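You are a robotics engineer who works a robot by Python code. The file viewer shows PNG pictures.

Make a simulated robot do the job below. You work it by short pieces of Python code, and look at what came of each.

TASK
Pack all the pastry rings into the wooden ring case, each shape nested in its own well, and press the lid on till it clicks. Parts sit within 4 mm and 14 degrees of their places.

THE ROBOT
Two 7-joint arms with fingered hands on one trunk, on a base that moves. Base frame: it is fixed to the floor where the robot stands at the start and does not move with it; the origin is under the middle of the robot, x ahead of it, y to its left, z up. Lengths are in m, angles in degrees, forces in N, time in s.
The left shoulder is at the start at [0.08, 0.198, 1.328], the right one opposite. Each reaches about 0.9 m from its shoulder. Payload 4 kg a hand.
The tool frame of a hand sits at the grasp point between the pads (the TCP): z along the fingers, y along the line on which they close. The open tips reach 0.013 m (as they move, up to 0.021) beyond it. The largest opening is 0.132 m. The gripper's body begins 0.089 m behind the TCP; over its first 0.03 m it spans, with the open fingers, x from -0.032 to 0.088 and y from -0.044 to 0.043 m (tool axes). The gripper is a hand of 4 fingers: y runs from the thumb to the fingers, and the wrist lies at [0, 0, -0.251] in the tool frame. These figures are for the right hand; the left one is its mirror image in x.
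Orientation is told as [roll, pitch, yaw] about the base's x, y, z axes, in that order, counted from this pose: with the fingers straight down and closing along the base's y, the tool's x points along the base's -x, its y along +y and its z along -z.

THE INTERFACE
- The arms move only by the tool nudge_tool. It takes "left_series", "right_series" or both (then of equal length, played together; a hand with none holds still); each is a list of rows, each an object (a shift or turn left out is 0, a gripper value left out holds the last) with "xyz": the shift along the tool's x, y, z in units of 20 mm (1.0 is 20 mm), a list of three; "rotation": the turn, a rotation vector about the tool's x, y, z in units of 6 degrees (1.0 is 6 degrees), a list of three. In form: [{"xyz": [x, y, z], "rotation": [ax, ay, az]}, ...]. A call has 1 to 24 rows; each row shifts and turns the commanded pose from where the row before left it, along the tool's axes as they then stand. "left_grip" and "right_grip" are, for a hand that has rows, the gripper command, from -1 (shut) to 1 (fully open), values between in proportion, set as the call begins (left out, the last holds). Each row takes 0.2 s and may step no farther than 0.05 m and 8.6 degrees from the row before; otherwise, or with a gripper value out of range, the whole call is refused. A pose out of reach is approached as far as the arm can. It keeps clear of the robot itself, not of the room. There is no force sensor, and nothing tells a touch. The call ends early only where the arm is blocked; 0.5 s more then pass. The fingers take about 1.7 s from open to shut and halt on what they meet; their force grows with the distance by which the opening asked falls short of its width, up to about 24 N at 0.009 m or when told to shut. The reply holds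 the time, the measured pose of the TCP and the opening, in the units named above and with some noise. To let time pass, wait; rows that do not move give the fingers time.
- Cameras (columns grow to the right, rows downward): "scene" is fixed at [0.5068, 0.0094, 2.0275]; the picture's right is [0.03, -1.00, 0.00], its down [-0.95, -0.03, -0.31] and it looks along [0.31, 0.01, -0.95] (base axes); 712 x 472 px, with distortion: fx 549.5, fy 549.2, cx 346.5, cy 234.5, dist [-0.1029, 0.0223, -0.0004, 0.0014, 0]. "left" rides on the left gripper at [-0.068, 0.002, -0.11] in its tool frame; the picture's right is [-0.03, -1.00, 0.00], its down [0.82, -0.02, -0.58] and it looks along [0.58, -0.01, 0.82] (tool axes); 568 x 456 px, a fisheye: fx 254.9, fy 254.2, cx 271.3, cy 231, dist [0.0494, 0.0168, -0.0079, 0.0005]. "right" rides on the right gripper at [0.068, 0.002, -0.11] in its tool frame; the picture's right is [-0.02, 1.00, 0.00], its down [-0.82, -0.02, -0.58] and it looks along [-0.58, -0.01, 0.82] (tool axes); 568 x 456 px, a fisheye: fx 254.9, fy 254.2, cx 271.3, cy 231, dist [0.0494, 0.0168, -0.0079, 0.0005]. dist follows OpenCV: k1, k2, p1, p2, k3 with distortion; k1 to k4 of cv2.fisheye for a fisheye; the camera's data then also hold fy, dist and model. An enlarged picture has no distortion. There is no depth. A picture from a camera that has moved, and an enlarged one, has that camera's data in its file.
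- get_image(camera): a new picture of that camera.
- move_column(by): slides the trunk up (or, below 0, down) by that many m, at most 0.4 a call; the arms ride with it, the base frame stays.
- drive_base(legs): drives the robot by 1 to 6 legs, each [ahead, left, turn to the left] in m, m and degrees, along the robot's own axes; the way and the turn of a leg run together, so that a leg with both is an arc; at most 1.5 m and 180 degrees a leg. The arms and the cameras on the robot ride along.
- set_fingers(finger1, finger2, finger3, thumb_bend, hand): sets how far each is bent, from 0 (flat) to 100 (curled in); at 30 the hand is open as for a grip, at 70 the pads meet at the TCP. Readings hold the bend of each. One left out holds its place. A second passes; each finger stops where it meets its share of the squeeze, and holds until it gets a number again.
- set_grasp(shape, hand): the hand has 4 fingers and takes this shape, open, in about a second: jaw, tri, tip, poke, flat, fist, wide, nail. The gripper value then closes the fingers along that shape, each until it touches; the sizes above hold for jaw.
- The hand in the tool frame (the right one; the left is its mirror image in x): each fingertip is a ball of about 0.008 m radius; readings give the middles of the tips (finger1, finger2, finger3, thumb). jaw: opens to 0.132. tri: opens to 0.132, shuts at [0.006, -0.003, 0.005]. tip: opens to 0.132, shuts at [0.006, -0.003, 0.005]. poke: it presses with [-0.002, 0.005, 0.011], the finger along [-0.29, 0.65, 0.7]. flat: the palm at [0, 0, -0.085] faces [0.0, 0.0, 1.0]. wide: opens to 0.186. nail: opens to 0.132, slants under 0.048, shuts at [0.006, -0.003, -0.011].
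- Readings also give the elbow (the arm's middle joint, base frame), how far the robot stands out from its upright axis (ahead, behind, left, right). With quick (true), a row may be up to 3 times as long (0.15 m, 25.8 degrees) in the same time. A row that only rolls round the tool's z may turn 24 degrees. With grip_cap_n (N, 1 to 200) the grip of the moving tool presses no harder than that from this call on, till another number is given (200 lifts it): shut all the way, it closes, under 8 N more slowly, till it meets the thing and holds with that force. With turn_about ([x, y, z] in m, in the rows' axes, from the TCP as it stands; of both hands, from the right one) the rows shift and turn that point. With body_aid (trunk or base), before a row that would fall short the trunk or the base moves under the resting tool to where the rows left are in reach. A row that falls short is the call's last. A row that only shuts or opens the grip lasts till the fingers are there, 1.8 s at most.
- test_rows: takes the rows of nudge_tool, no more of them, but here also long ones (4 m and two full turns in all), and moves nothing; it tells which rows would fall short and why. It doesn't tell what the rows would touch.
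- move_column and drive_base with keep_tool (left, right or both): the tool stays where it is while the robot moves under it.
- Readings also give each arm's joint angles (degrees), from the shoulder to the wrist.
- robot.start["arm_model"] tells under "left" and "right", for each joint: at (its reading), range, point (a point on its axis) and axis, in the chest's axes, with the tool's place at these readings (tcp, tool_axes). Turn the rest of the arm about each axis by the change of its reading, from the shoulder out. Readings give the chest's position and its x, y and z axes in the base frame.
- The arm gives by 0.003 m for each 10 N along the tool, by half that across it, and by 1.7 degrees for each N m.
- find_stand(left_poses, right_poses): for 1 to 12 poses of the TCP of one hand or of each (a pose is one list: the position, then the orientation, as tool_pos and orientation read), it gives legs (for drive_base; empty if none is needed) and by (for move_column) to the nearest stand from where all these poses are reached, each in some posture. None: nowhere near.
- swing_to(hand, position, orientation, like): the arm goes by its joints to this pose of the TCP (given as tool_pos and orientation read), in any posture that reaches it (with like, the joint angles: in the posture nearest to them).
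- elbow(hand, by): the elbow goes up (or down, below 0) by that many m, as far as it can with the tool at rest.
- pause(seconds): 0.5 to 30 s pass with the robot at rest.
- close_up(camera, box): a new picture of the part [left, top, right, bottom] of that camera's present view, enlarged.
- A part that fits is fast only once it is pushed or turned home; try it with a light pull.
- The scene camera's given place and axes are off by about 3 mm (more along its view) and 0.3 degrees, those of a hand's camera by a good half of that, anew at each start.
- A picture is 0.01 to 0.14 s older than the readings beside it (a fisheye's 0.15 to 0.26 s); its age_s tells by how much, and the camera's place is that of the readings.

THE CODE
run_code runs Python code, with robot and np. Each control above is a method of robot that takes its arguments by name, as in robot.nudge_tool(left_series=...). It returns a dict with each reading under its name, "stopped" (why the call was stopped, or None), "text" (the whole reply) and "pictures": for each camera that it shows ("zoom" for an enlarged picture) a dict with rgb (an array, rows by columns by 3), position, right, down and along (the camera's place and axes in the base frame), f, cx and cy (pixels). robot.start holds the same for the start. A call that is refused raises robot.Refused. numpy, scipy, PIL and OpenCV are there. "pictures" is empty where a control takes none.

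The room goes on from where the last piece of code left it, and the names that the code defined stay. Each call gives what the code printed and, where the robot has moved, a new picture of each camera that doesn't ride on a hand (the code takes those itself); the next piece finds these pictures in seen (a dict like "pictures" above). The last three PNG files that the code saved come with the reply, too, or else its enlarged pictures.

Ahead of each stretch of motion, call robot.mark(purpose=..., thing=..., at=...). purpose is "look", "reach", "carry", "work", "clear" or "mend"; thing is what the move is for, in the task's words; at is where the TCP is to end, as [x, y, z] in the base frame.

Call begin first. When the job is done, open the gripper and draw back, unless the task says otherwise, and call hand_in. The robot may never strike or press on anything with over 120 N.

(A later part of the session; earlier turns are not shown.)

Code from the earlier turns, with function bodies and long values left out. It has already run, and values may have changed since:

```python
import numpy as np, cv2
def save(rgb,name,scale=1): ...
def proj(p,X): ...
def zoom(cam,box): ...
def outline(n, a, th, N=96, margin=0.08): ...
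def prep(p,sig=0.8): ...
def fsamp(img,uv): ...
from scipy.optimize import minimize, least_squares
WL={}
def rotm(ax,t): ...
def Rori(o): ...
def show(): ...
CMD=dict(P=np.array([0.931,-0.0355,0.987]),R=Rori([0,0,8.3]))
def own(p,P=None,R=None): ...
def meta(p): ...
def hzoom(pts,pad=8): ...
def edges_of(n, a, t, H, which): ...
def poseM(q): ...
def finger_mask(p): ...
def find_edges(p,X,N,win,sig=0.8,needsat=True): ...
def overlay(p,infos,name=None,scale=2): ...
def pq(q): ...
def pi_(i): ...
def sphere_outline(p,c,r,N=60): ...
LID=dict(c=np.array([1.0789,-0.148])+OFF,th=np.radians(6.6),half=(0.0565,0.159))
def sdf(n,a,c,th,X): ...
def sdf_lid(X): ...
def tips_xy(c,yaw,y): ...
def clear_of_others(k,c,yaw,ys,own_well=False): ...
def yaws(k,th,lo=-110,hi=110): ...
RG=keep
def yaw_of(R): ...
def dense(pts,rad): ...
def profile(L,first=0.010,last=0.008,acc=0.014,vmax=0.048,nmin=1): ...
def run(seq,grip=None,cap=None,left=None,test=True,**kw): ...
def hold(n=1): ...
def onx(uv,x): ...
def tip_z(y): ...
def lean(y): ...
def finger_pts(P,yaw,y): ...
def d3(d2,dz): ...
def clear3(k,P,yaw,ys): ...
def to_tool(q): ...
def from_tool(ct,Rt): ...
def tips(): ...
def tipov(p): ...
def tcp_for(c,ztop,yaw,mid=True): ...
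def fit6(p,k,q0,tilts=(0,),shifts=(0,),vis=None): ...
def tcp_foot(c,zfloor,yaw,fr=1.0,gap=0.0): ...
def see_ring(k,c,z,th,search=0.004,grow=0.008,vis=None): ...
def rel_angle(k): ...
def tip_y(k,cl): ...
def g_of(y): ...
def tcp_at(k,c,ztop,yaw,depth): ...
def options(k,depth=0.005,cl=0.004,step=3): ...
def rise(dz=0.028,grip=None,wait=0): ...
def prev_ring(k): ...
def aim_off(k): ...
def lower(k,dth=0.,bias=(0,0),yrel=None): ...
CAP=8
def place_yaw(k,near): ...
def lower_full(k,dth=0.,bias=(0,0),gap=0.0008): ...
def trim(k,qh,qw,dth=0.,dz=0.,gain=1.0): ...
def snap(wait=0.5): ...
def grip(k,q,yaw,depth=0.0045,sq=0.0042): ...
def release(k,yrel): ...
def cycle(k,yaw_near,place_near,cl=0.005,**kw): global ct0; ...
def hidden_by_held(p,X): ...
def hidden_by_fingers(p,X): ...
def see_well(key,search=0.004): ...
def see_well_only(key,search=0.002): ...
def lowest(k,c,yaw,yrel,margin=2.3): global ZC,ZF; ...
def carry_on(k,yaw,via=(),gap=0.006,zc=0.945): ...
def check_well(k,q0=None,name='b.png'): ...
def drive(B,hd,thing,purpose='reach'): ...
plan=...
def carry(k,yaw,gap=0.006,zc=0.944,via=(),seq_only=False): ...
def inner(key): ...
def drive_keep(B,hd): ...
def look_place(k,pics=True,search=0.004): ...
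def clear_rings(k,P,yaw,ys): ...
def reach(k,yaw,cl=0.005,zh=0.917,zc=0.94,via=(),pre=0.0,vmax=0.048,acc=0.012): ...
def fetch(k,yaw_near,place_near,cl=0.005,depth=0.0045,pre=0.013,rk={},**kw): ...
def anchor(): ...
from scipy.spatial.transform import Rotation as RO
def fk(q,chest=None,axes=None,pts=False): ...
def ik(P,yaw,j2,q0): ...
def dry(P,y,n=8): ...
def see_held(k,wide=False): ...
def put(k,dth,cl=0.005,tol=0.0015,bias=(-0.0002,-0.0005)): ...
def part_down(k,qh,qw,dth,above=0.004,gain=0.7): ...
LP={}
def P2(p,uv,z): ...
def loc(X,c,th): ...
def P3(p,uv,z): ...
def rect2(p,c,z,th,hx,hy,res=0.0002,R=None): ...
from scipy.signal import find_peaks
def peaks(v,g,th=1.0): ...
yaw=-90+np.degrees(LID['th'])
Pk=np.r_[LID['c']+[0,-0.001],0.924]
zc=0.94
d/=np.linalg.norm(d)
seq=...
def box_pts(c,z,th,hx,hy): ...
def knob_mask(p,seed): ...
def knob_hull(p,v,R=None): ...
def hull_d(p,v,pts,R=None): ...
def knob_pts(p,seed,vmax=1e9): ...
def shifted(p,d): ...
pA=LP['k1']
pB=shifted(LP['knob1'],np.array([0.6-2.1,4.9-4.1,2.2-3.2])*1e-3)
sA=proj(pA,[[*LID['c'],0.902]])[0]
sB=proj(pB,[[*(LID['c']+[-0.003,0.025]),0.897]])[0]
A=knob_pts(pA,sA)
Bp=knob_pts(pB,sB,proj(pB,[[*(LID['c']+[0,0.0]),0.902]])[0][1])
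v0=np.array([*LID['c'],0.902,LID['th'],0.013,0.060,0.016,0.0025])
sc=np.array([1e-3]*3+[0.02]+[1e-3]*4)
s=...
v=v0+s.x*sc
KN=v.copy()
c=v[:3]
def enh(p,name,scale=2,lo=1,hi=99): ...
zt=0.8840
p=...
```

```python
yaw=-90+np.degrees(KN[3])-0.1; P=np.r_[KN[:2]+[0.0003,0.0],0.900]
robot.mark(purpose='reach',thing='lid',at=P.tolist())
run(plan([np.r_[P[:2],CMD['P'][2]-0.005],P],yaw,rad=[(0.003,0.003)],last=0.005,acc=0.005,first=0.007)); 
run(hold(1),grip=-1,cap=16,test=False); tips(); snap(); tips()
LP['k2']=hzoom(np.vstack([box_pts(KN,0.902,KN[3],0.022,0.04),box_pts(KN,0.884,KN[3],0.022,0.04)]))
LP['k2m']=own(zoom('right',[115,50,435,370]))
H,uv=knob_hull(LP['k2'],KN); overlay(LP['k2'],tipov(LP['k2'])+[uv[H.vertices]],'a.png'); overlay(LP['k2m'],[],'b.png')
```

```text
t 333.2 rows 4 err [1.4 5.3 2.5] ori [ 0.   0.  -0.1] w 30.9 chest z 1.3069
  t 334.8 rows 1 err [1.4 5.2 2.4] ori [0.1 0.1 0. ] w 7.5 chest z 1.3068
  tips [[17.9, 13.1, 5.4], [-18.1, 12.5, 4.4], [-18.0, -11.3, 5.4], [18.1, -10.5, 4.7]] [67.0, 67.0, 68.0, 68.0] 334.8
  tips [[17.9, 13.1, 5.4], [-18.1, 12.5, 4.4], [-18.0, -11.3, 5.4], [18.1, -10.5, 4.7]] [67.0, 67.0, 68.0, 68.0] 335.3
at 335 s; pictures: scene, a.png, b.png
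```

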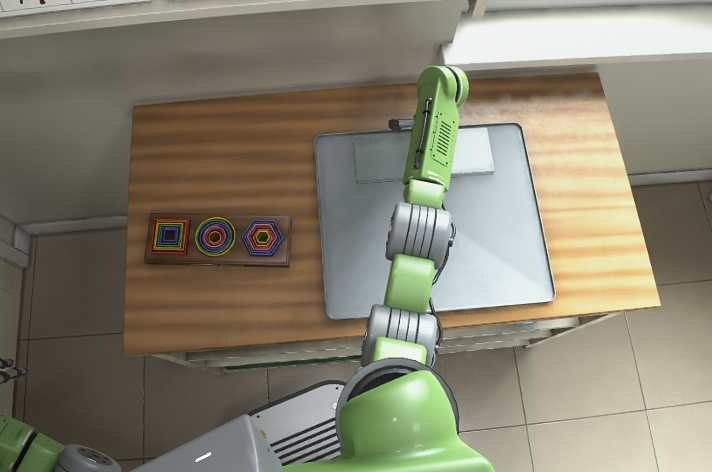

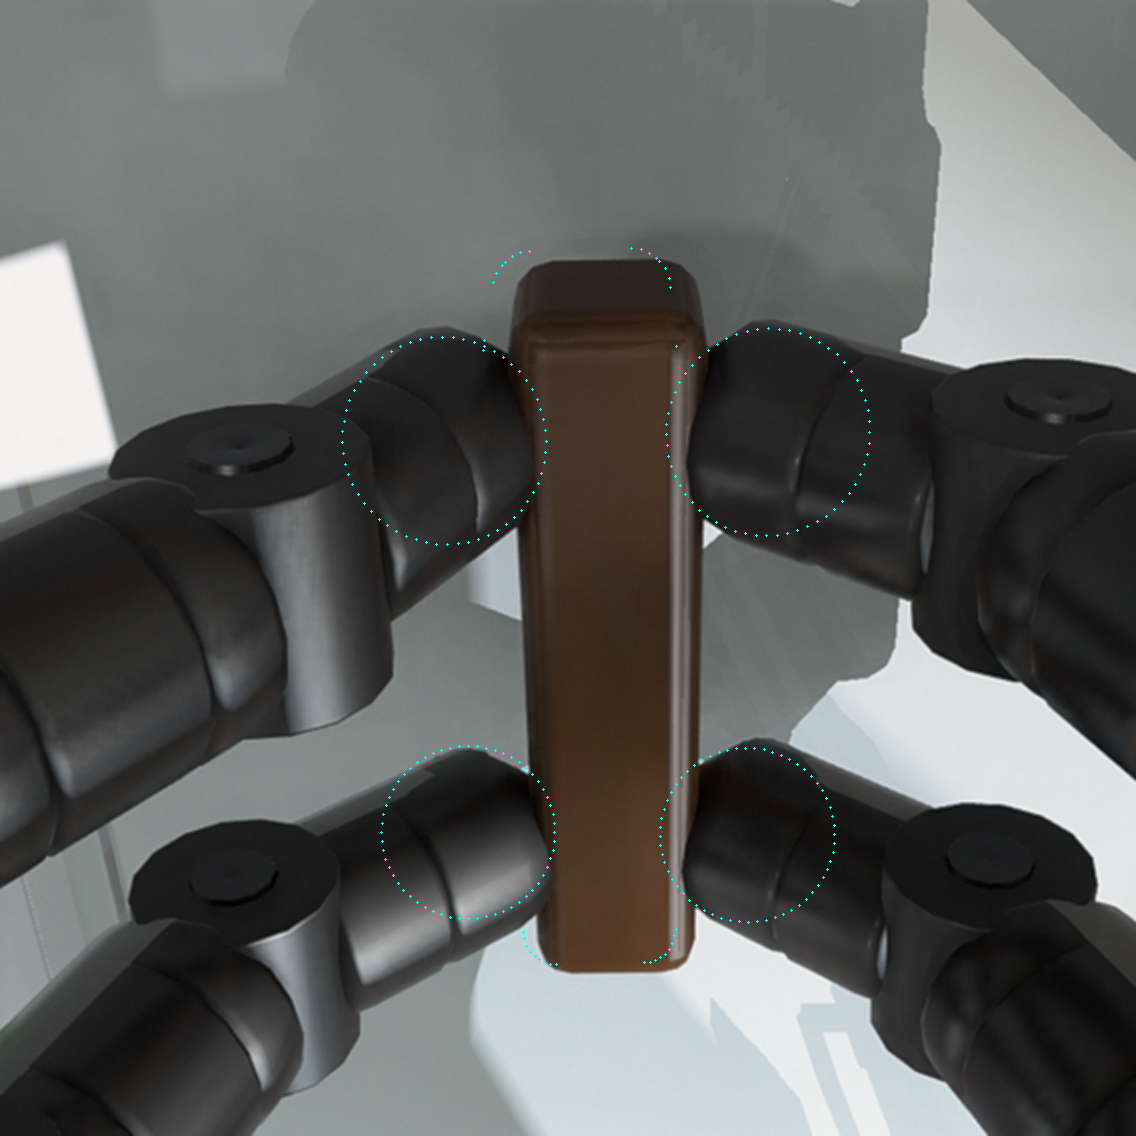

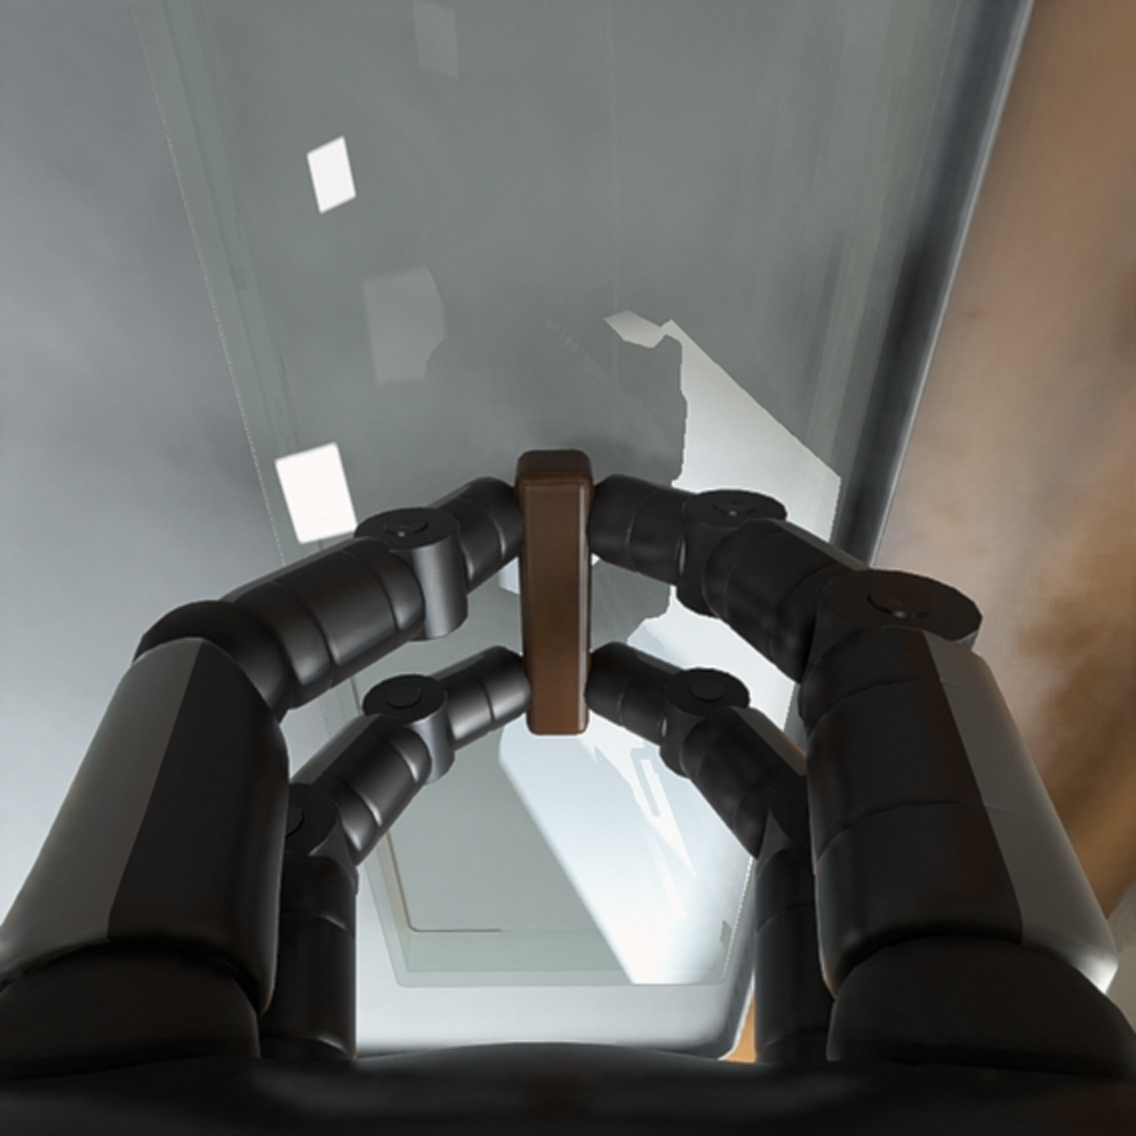

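```python
def seg_prof(p,A,B,nv,win=0.008,res=0.00005,ns=40):
    s=np.arange(-win,win+1e-9,res); t=np.linspace(0,1,ns); X=(A[None,None]+(B-A)[None,None]*t[:,None,None]+s[None,:,None]*nv[None,None]).reshape(-1,3)
    uv=proj(p,X).reshape(ns,len(s),2).astype(np.float32); h,w_=p['rgb'].shape[:2]
    ok=((uv[...,0]>1)&(uv[...,0]<w_-2)&(uv[...,1]>1)&(uv[...,1]<h-2)).all(1)
    im=cv2.remap(np.asarray(p['rgb']).astype(np.float32),uv[...,0],uv[...,1],cv2.INTER_LINEAR)
    return s,(im[ok].mean(0) if ok.sum()>3 else None),np.linalg.norm(uv[ns//2,1]-uv[ns//2,0])/res*1e-3
from scipy.ndimage import gaussian_filter1d as gf1
def seg_peaks(p,A,B,nv,win=0.008,th=1.0,sig=1.0):
    s,pr,sc=seg_prof(p,A,B,nv,win)
    if pr is None: return []
    d=np.linalg.norm(gf1(pr,max(1,sig/sc/0.05),axis=0,order=1),axis=1)/0.05/sc; i,_=find_peaks(d,height=th*0.3,prominence=th*0.2)
    return [(round(float(s[a])*1e3,2),round(float(d[a]),1)) for a in i]
def LW(T,x): return T[0]+T[1]@(np.array(x,float)*1e-3)
def side(p,T,sg,y0,y1,x0=53.,z=0.,**kw): return [(round(x0+a,2),b) for a,b in seg_peaks(p,LW(T,(sg*x0,y0,z)),LW(T,(sg*x0,y1,z)),T[1]@[sg,0,0],**kw)]
def endp(p,T,x0,x1,y=-150.,z=0.,**kw): return [(round(y-a,2),b) for a,b in seg_peaks(p,LW(T,(x0,y,z)),LW(T,(x1,y,z)),T[1]@[0,-1,0],**kw)]
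T1=(np.r_[KN[:2],0.884],rotm([0,0,1],KN[3]))
print('hover L',side(LP['eL'],T1,-1,65,85)); print('hover R',side(LP['eR'],T1,1,65,85))
print('hover farL',side(LP['eF'],T1,-1,-105,-118)); print('hover end',endp(LP['eF'],T1,-40,-20,y=-142,win=0.02))
def lid_pics(T):
    o={}
    for nm,pts in (('L',[(-62,35,0),(-44,35,0),(-62,105,0),(-44,105,0)]),('R',[(62,35,0),(44,35,0),(62,105,0),(44,105,0)]),('F',[(-60,-165,0),(60,-165,0),(-60,-100,0),(60,-100,0)]),('K',[(-12,36,0),(12,36,0),(-12,-34,18),(12,-34,18)])):
        o[nm]=hzoom(np.array([LW(T,x) for x in pts]),pad=4)
    return o
T2=(np.r_[KN[:2]+[0.0016,-0.0008],0.8845],rotm([0,0,1],KN[3]-0.005)); LP['g']=o=lid_pics(T2)
for y0,y1 in ((40,55),(65,85),(88,100)): print(y0,'L',side(o['L'],T2,-1,y0,y1,th=1.5),'\n   R',side(o['R'],T2,1,y0,y1,th=1.5))
print('farL',side(o['F'],T2,-1,-125,-150)); print('farR',side(o['F'],T2,1,-140,-152)); print('endL',endp(o['F'],T2,-40,-20,y=-142,win=0.022)); print('endR',endp(o['F'],T2,20,40,y=-142,win=0.022))
overlay(o['F'],[],'a.png'); enh(o['L'],'b.png',scale=1,hi=90); enh(o['R'],'c.png',scale=1,hi=90)
```

```text
hover L [(46.7, 0.5), (47.1, 2.6), (47.45, 1.7), (48.05, 1.4), (48.75, 1.7), (49.5, 0.7), (51.4, 0.9), (51.95, 4.9), (55.5, 1.9), (55.75, 1.0), (55.95, 5.8), (56.2, 7.4), (56.5, 0.9)]
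hover R [(47.85, 0.6), (48.35, 2.6), (48.7, 0.9), (49.2, 0.7), (49.8, 0.5), (50.1, 0.8), (50.75, 0.3), (52.5, 1.5), (52.85, 0.9), (54.7, 0.5), (55.55, 2.8), (56.0, 4.2), (56.8, 2.3), (57.0, 0.8), (57.35, 1.0), (58.55, 1.3), (59.2, 1.2), (59.85, 1.5), (60.8, 1.3)]
hover farL [(47.85, 9.4), (48.4, 1.3), (49.5, 2.1), (49.9, 0.9), (51.8, 1.3), (52.75, 9.0), (55.9, 0.6), (56.5, 3.5), (57.1, 13.6)]
hover end [(-124.2, 0.3), (-127.35, 1.2), (-128.0, 4.1), (-129.95, 1.4), (-135.95, 0.5), (-139.45, 0.4), (-142.0, 0.3), (-147.95, 3.3), (-148.7, 10.5), (-156.6, 2.6), (-157.35, 14.7)]
40 L [(45.7, 0.6), (46.3, 2.3), (47.9, 2.2), (51.0, 1.7), (51.7, 4.0), (55.3, 3.6), (56.2, 6.9)] 
   R [(47.05, 5.8), (47.6, 0.7), (48.5, 1.7), (49.45, 1.3), (50.95, 0.5), (52.3, 7.3), (53.55, 1.3), (55.25, 1.3), (56.1, 5.7), (56.9, 11.6), (59.1, 3.4), (60.65, 1.5)]
65 L [(46.15, 1.1), (46.65, 0.7), (47.85, 1.5), (50.9, 1.4), (51.55, 4.2), (55.55, 2.3), (56.0, 5.3), (56.4, 0.9)] 
   R [(47.05, 2.0), (49.65, 1.2), (51.65, 1.9), (54.05, 1.1), (55.7, 2.4), (56.15, 4.6), (57.2, 1.1), (59.3, 4.6), (60.65, 1.2)]
88 L [(45.55, 0.5), (46.05, 1.9), (46.45, 0.9), (47.7, 1.9), (50.95, 1.3), (51.45, 3.8), (55.1, 0.7), (55.55, 0.9), (55.85, 3.4), (56.2, 1.6)] 
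   R [(47.1, 2.9), (48.0, 0.5), (48.8, 0.5), (50.25, 0.5), (52.2, 1.6), (54.0, 1.3), (55.6, 0.9), (56.1, 5.3), (57.15, 1.3), (59.25, 4.0), (60.65, 1.7)]
farL [(48.55, 0.5), (50.75, 0.7), (51.75, 1.7), (52.6, 10.4), (56.4, 3.4), (57.25, 17.2)]
farR [(47.1, 3.1), (49.1, 3.3), (52.6, 1.2), (53.85, 1.3), (54.75, 10.3), (55.45, 14.4), (58.95, 6.9)]
endL [(-123.7, 27.9), (-124.85, 28.9), (-127.1, 1.1), (-131.55, 0.5), (-137.7, 0.5), (-146.8, 1.9), (-148.05, 9.0), (-156.45, 0.9), (-157.8, 15.1)]
endR [(-124.05, 0.3), (-125.1, 0.3), (-147.1, 1.7), (-148.35, 0.6), (-157.0, 29.6), (-158.3, 9.5)]
at 335 s; pictures: a.png, b.png, c.png
```

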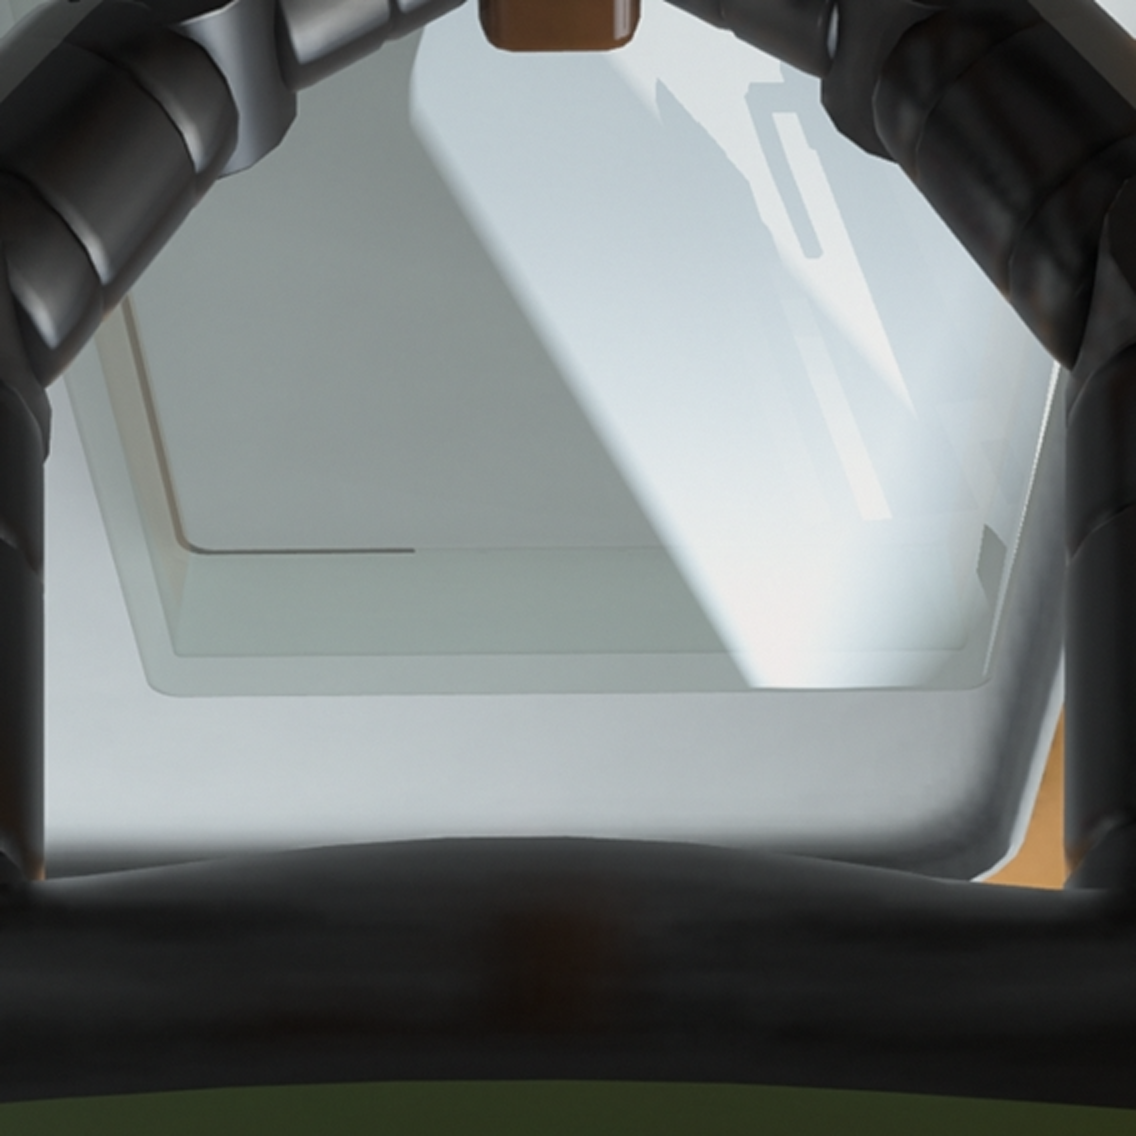

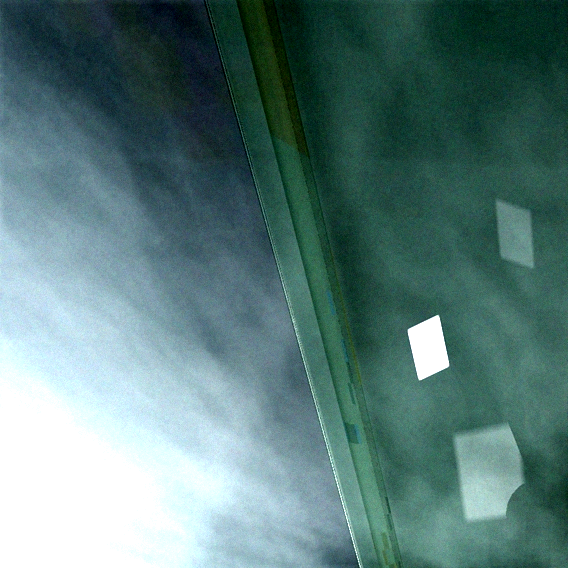

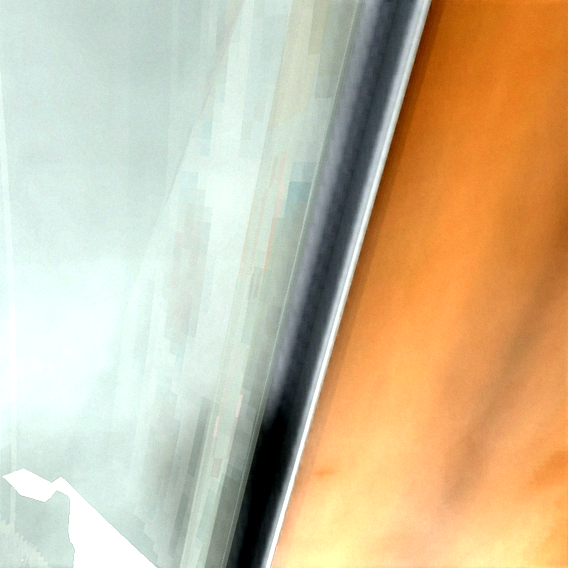

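```python
th2=KN[3]-0.0092; c2=np.r_[T2[0][:2]+rotm([0,0,1],th2)[:2,:2]@[-0.0003,0],0.8836]
LH=dict(c=CMD['R'].T@(c2-CMD['P']),R=CMD['R'].T@rotm([0,0,1],th2)); print(LH['c']*1e3,np.degrees(th2)-CMD['yaw'])
def lidT(): return (CMD['P']+CMD['R']@LH['c'],CMD['R']@LH['R'])
CS=dict(c=np.array([0.8673,0.2968,0.8865]),th=np.radians(0.35))
yaw=np.degrees(CS['th'])-(np.degrees(th2)-CMD['yaw']); off=Rori([0,0,yaw])@LH['c']
P=np.r_[CS['c'][:2],CS['c'][2]+0.006+0.021]-off; zc=0.958; print(P,yaw)
seq=plan([np.r_[CMD['P'][:2],zc],np.r_[P[:2],zc],P],yaw,rad=[(zc-CMD['P'][2]-0.022,0.06),(0.03,0.008)],first=0.006,acc=0.009,last=0.004,vmax=0.044)
print(np.array([s[0] for s in seq]).round(3))
robot.mark(purpose='carry',thing='lid',at=[float(P[0]),float(P[1]),0.918])
run(seq); LID['at']='hand'; tips(); snap()
T=lidT(); LP['h1']=o=lid_pics(T); LP['h1m']=own(zoom('right',[115,50,435,370])); overlay(LP['h1m'],[],'a.png'); overlay(o['F'],[],'b.png')
LP['h1s']=zoom('scene',[125,175,305,295]); overlay(LP['h1s'],[],'c.png')
```

```text
[-0.94348516  0.89817809 16.4       ] 89.57287882847963
[0.86638911 0.29773122 0.9299    ] -89.22287882847964
[[ 1.084 -0.158  0.906]
 [ 1.084 -0.158  0.921]
 [ 1.081 -0.152  0.942]
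 [ 1.069 -0.126  0.956]
 [ 1.051 -0.089  0.958]
 [ 1.033 -0.05   0.958]
 [ 1.014 -0.011  0.958]
 [ 0.996  0.027  0.958]
 [ 0.977  0.066  0.958]
 [ 0.958  0.105  0.958]
 [ 0.94   0.144  0.958]
 [ 0.921  0.183  0.958]
 [ 0.903  0.221  0.958]
 [ 0.886  0.257  0.958]
 [ 0.873  0.284  0.957]
 [ 0.866  0.298  0.947]
 [ 0.866  0.298  0.934]
 [ 0.866  0.298  0.93 ]]
  t 339.9 rows 18 err [0.1 3.  0.1] ori [0.  0.  0.6] w 7.1 chest z 1.3063
  tips [[17.9, 13.1, 5.4], [-18.1, 12.5, 4.4], [-18.0, -10.7, 3.3], [18.3, -10.2, 4.7]] [67.0, 67.0, 68.0, 69.0] 339.9
at 340 s; pictures: scene, a.png, b.png, c.png
```

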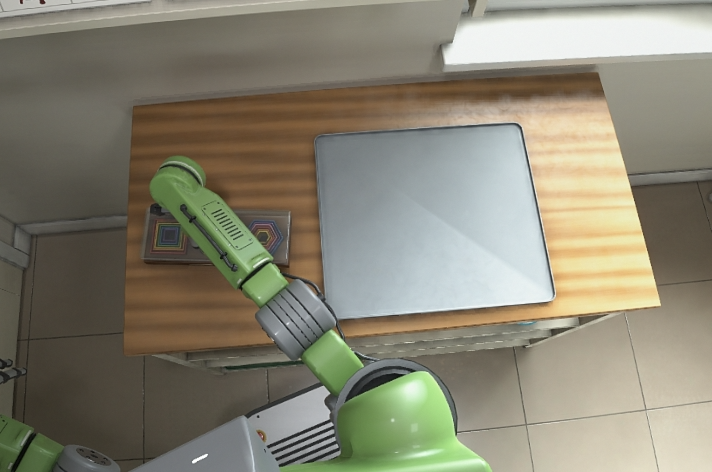

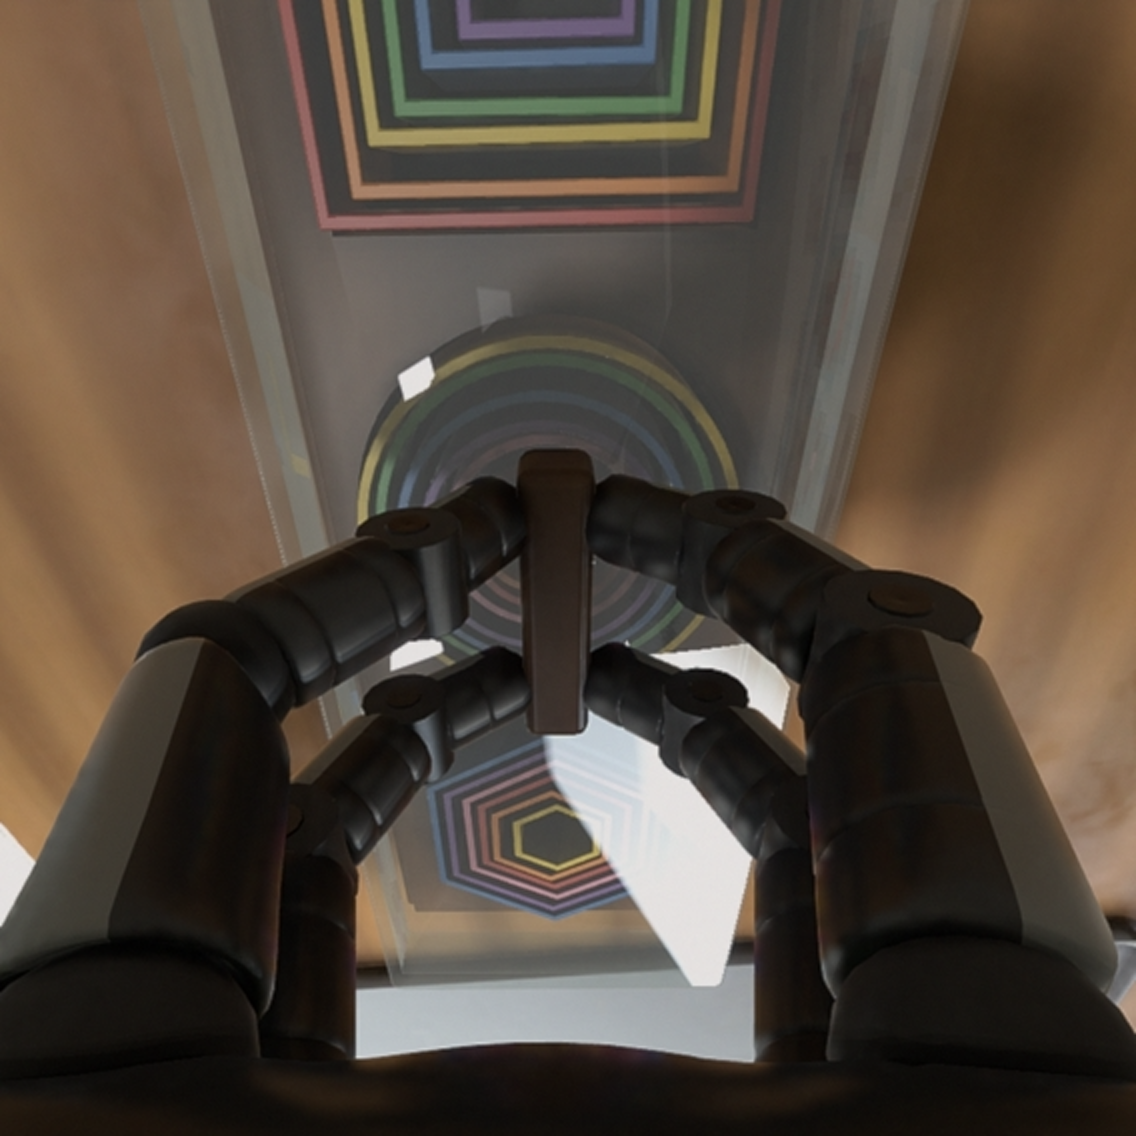

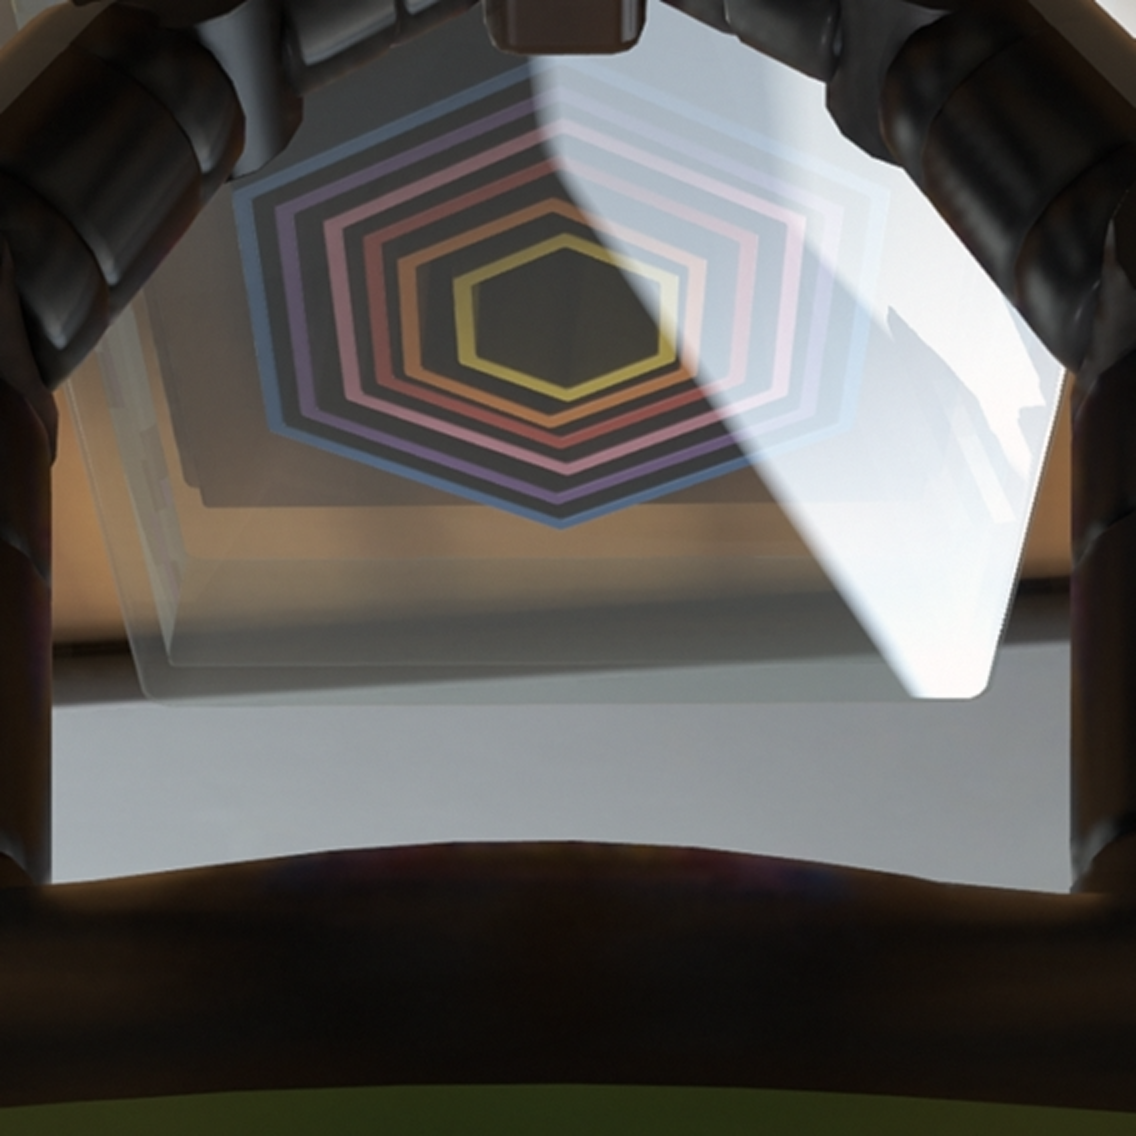

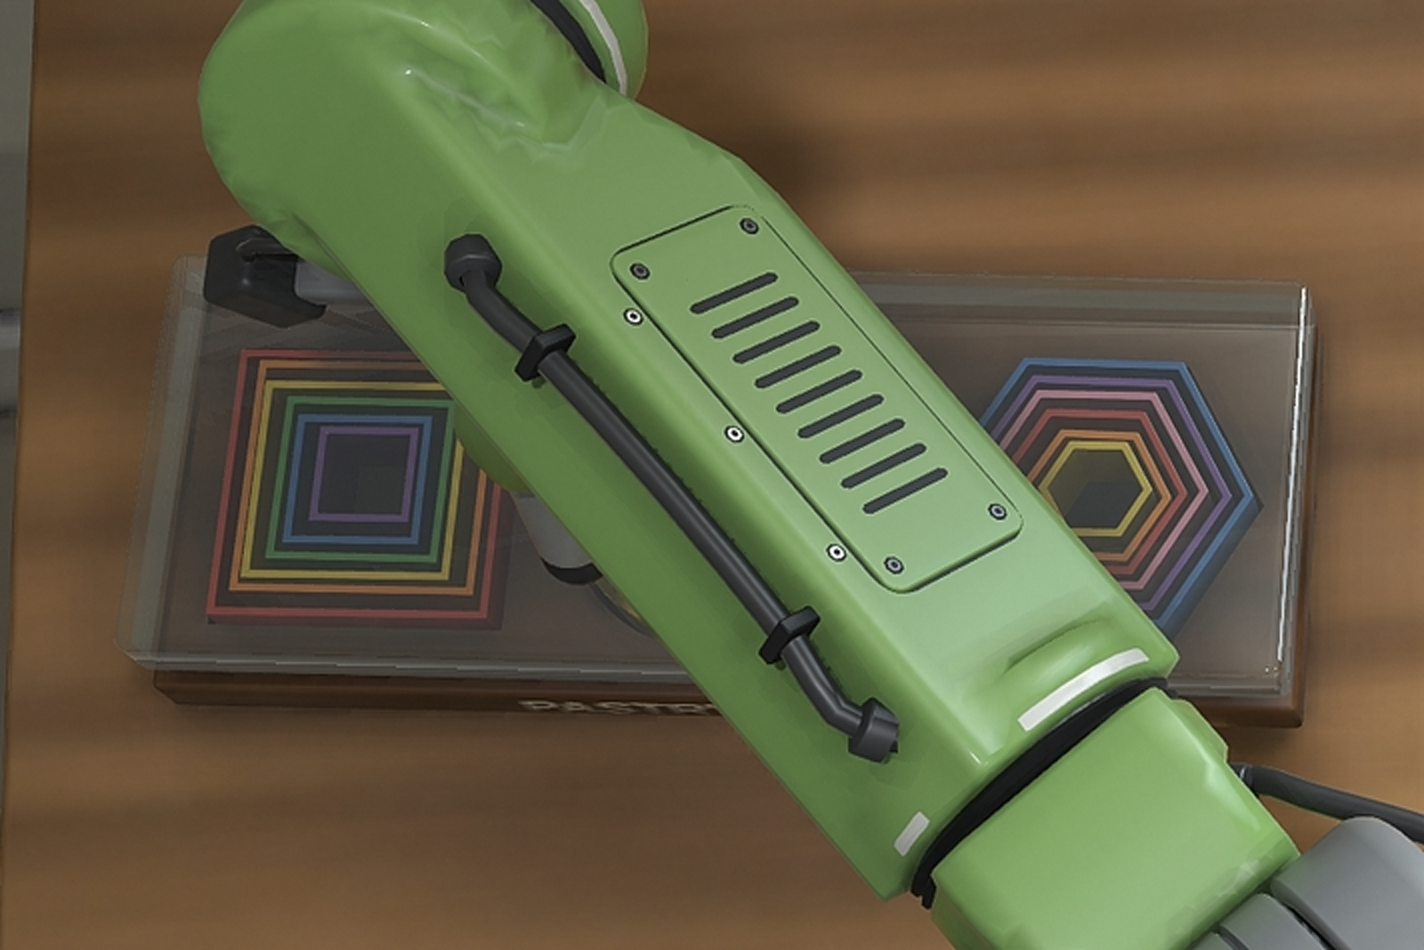

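```python
def lid_report(o,T):
    for y0,y1 in ((40,55),(65,85),(88,100)): print(y0,'L',side(o['L'],T,-1,y0,y1,th=2),'\n   R',side(o['R'],T,1,y0,y1,th=2))
    print('farL',side(o['F'],T,-1,-125,-150,th=2)); print('farR',side(o['F'],T,1,-140,-152,th=2)); print('endL',endp(o['F'],T,-40,-20,y=-142,win=0.022,th=2)); print('endR',endp(o['F'],T,20,40,y=-142,win=0.022,th=2))
lid_report(o,T)
WOFF={'S':0.1025,'C':0.0013,'H':-0.1012}
def ring_model(keys):
    XL=[];NL=[]
    for j,r in RG.items():
        if j[0] in keys:
            for a in (r['a'],r['a']-0.002):
                th=(WL['H']['th']-np.radians(0.5) if j[0]=='H' else 0)+r.get('dth',0)
                Pp,Nn=outline(r['n'],a,th,48); XL.append(np.c_[Pp+r['off']+[0,WOFF[j[0]]],np.full(len(Pp),0.0094)]); NL.append(np.c_[Nn,np.zeros(len(Nn))])
    return np.vstack(XL),np.vstack(NL)
def caseT(): return (CS['c'].copy(),rotm([0,0,1],CS['th']))
def case_pics():
    Tc=caseT(); o={}
    for key,(y0,y1) in (('S',(58,135)),('C',(0,50)),('H',(-150,-60))):
        o[key]=hzoom(np.array([LW(Tc,(x,y,9.4)) for x in (-45,45) for y in (y0,y1)]),pad=3)
    return o
def fit_case(oc,keys='SCH',free=(0,1,2,3),search=0.003,verbose=True):
    M={a:ring_model(a) for a in keys}
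    def W(v,a):
        R=rotm([0,0,1],CS['th']+v[3]*0.005)@RO.from_rotvec([v[4]*0.005,v[5]*0.005,0]).as_matrix(); return M[a][0]@R.T+CS['c']+v[:3]*1e-3,M[a][1]@R.T
    def vis(a,X):
        p=oc[a]; uv=proj(p,X); h,w_=p['rgb'].shape[:2]; m=(uv[:,0]>3)&(uv[:,1]>3)&(uv[:,0]<w_-4)&(uv[:,1]<h-4); yl=M[a][0][:,1]
        if a=='C': m&=yl>0.02
        if a=='H': m&=(yl<-0.075)
        return m
    v=np.zeros(6); g=np.arange(-search,search+1e-9,0.0005); G=np.array([(x,y,z) for x in g for y in g for z in (-0.0015,0,0.0015)]); tot=0
    for a in keys:
        X,N=W(v,a); m=vis(a,X); img=prep(oc[a],1.0); XX=(X[m][None]+G[:,None]).reshape(-1,3); NN=np.tile(N[m],(len(G),1))
        tot=tot+np.sqrt(np.linalg.norm(fsamp(img,proj(oc[a],XX+NN*5e-4))-fsamp(img,proj(oc[a],XX-NN*5e-4)),axis=1)).reshape(len(G),-1).mean(1)*(1 if a=='S' else 0.3)
    v[:3]=G[tot.argmax()]*1e3; fr=list(free)
    for win in (0.95,0.9,0.8,0.7,0.6):
        E={}
        for a in keys:
            X,N=W(v,a); e,n2,ok,gg=find_edges(oc[a],X,N,win,needsat=False); E[a]=(e,n2,ok&vis(a,X))
        def res(u):
            vv=v.copy(); vv[fr]+=u; return np.concatenate([np.sum((proj(oc[a],W(vv,a)[0][E[a][2]])-E[a][0][E[a][2]])*E[a][1][E[a][2]],1) for a in keys])
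        s=least_squares(res,np.zeros(len(fr)),loss='cauchy',f_scale=0.8); v[fr]+=s.x
    c=CS['c']+v[:3]*1e-3; th=CS['th']+v[3]*0.005
    if verbose: print('  case',keys,c.round(4),'th %.2f'%np.degrees(th),'tilt',np.degrees(v[4:]*0.005).round(2),'n',{a:int(E[a][2].sum()) for a in keys},'inl',int((np.abs(s.fun)<1).sum()),'med %.2f'%np.median(np.abs(s.fun)))
    return c,th,{a:proj(oc[a],W(v,a)[0]) for a in keys}
LP['h1c']=oc=case_pics()
fit_case(oc,'S'); fit_case(oc,'SC'); fit_case(oc,'H',free=(0,1,2)); fit_case(oc,'SCH',free=(0,1,2,3,4,5)); c,th,uv=fit_case(oc,'SCH')
overlay(oc['S'],[uv['S']],'a.png'); overlay(oc['H'],[uv['H']],'b.png')
Tc=(c,rotm([0,0,1],th)); print('lid guess',T[0].round(4),np.degrees(np.arctan2(T[1][1,0],T[1][0,0])).round(2))
print('case edges'); 
for y0,y1 in ((40,55),(70,90)): print(y0,'L',side(o['L'],Tc,-1,y0,y1,th=2,win=0.005),'\n   R',side(o['R'],Tc,1,y0,y1,th=2,win=0.005))
print('farL',side(o['F'],Tc,-1,-125,-150,th=2,win=0.005),'\nend',endp(o['F'],Tc,-45,-25,y=-155,win=0.006,th=2))
enh(o['L'],'c.png')
```

```text
40 L [(45.9, 13.7), (48.25, 0.8), (51.3, 7.2), (55.15, 3.5), (55.9, 9.0)] 
   R [(45.35, 1.1), (46.05, 1.4), (47.65, 15.2), (49.25, 1.2), (50.0, 2.3), (51.4, 2.5), (53.0, 12.0), (56.8, 5.8), (57.65, 11.7), (59.85, 0.8)]
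65 L [(45.75, 14.5), (48.8, 0.6), (50.95, 3.4), (54.7, 1.6), (55.55, 5.0)] 
   R [(45.4, 1.0), (46.4, 0.9), (47.8, 14.7), (50.15, 1.0), (53.15, 11.9), (54.9, 0.8), (56.15, 1.4), (56.85, 7.2), (57.8, 13.4)]
88 L [(45.55, 11.7), (50.7, 2.6), (54.35, 0.8), (55.25, 3.2)] 
   R [(46.35, 2.6), (47.9, 9.6), (50.45, 1.8), (53.2, 3.1), (55.45, 1.0), (56.9, 6.6), (57.85, 4.4)]
farL [(52.25, 3.6), (53.75, 11.2), (57.75, 3.9), (58.45, 13.7)]
farR [(56.0, 82.1)]
endL [(-126.6, 3.1), (-137.15, 3.1), (-140.45, 2.7), (-149.75, 3.3), (-151.0, 5.3), (-156.3, 15.3), (-160.85, 8.3)]
endR [(-121.3, 2.4), (-124.8, 2.5), (-127.55, 4.2), (-131.55, 4.4), (-134.65, 5.3), (-151.0, 10.7), (-161.15, 6.4)]
  case S [0.8659 0.2968 0.8868] th 0.10 tilt [0. 0.] n {'S': 421} inl 399 med 0.30
  case SC [0.8662 0.2968 0.8865] th 0.23 tilt [0. 0.] n {'S': 421, 'C': 116} inl 427 med 0.46
  case H [0.8658 0.2964 0.8867] th 0.35 tilt [0. 0.] n {'H': 507} inl 496 med 0.27
  case SCH [0.8661 0.2968 0.8869] th 0.20 tilt [-0.06  0.01] n {'S': 421, 'C': 116, 'H': 506} inl 910 med 0.39
  case SCH [0.8661 0.2968 0.8869] th 0.20 tilt [0. 0.] n {'S': 421, 'C': 118, 'H': 505} inl 907 med 0.36
lid guess [0.8673 0.2968 0.9135] 0.35
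case edges
40 L [(49.7, 1.4), (51.85, 1.4), (52.45, 1.9), (53.0, 1.6), (54.55, 14.3), (57.35, 0.7)] 
   R [(48.45, 2.6), (53.15, 2.9), (53.9, 2.1), (55.3, 4.8), (56.6, 1.5)]
70 L [(52.35, 0.8), (52.8, 1.4), (53.4, 1.3), (54.45, 14.3)] 
   R [(50.3, 1.1), (52.0, 0.9), (53.2, 5.3), (54.8, 2.1), (55.3, 3.2), (55.85, 1.0), (57.0, 1.0), (57.75, 1.1)]
farL [(54.5, 16.4), (56.55, 4.4)] 
end [(-154.4, 13.9)]
at 340 s; pictures: a.png, b.png, c.png
```

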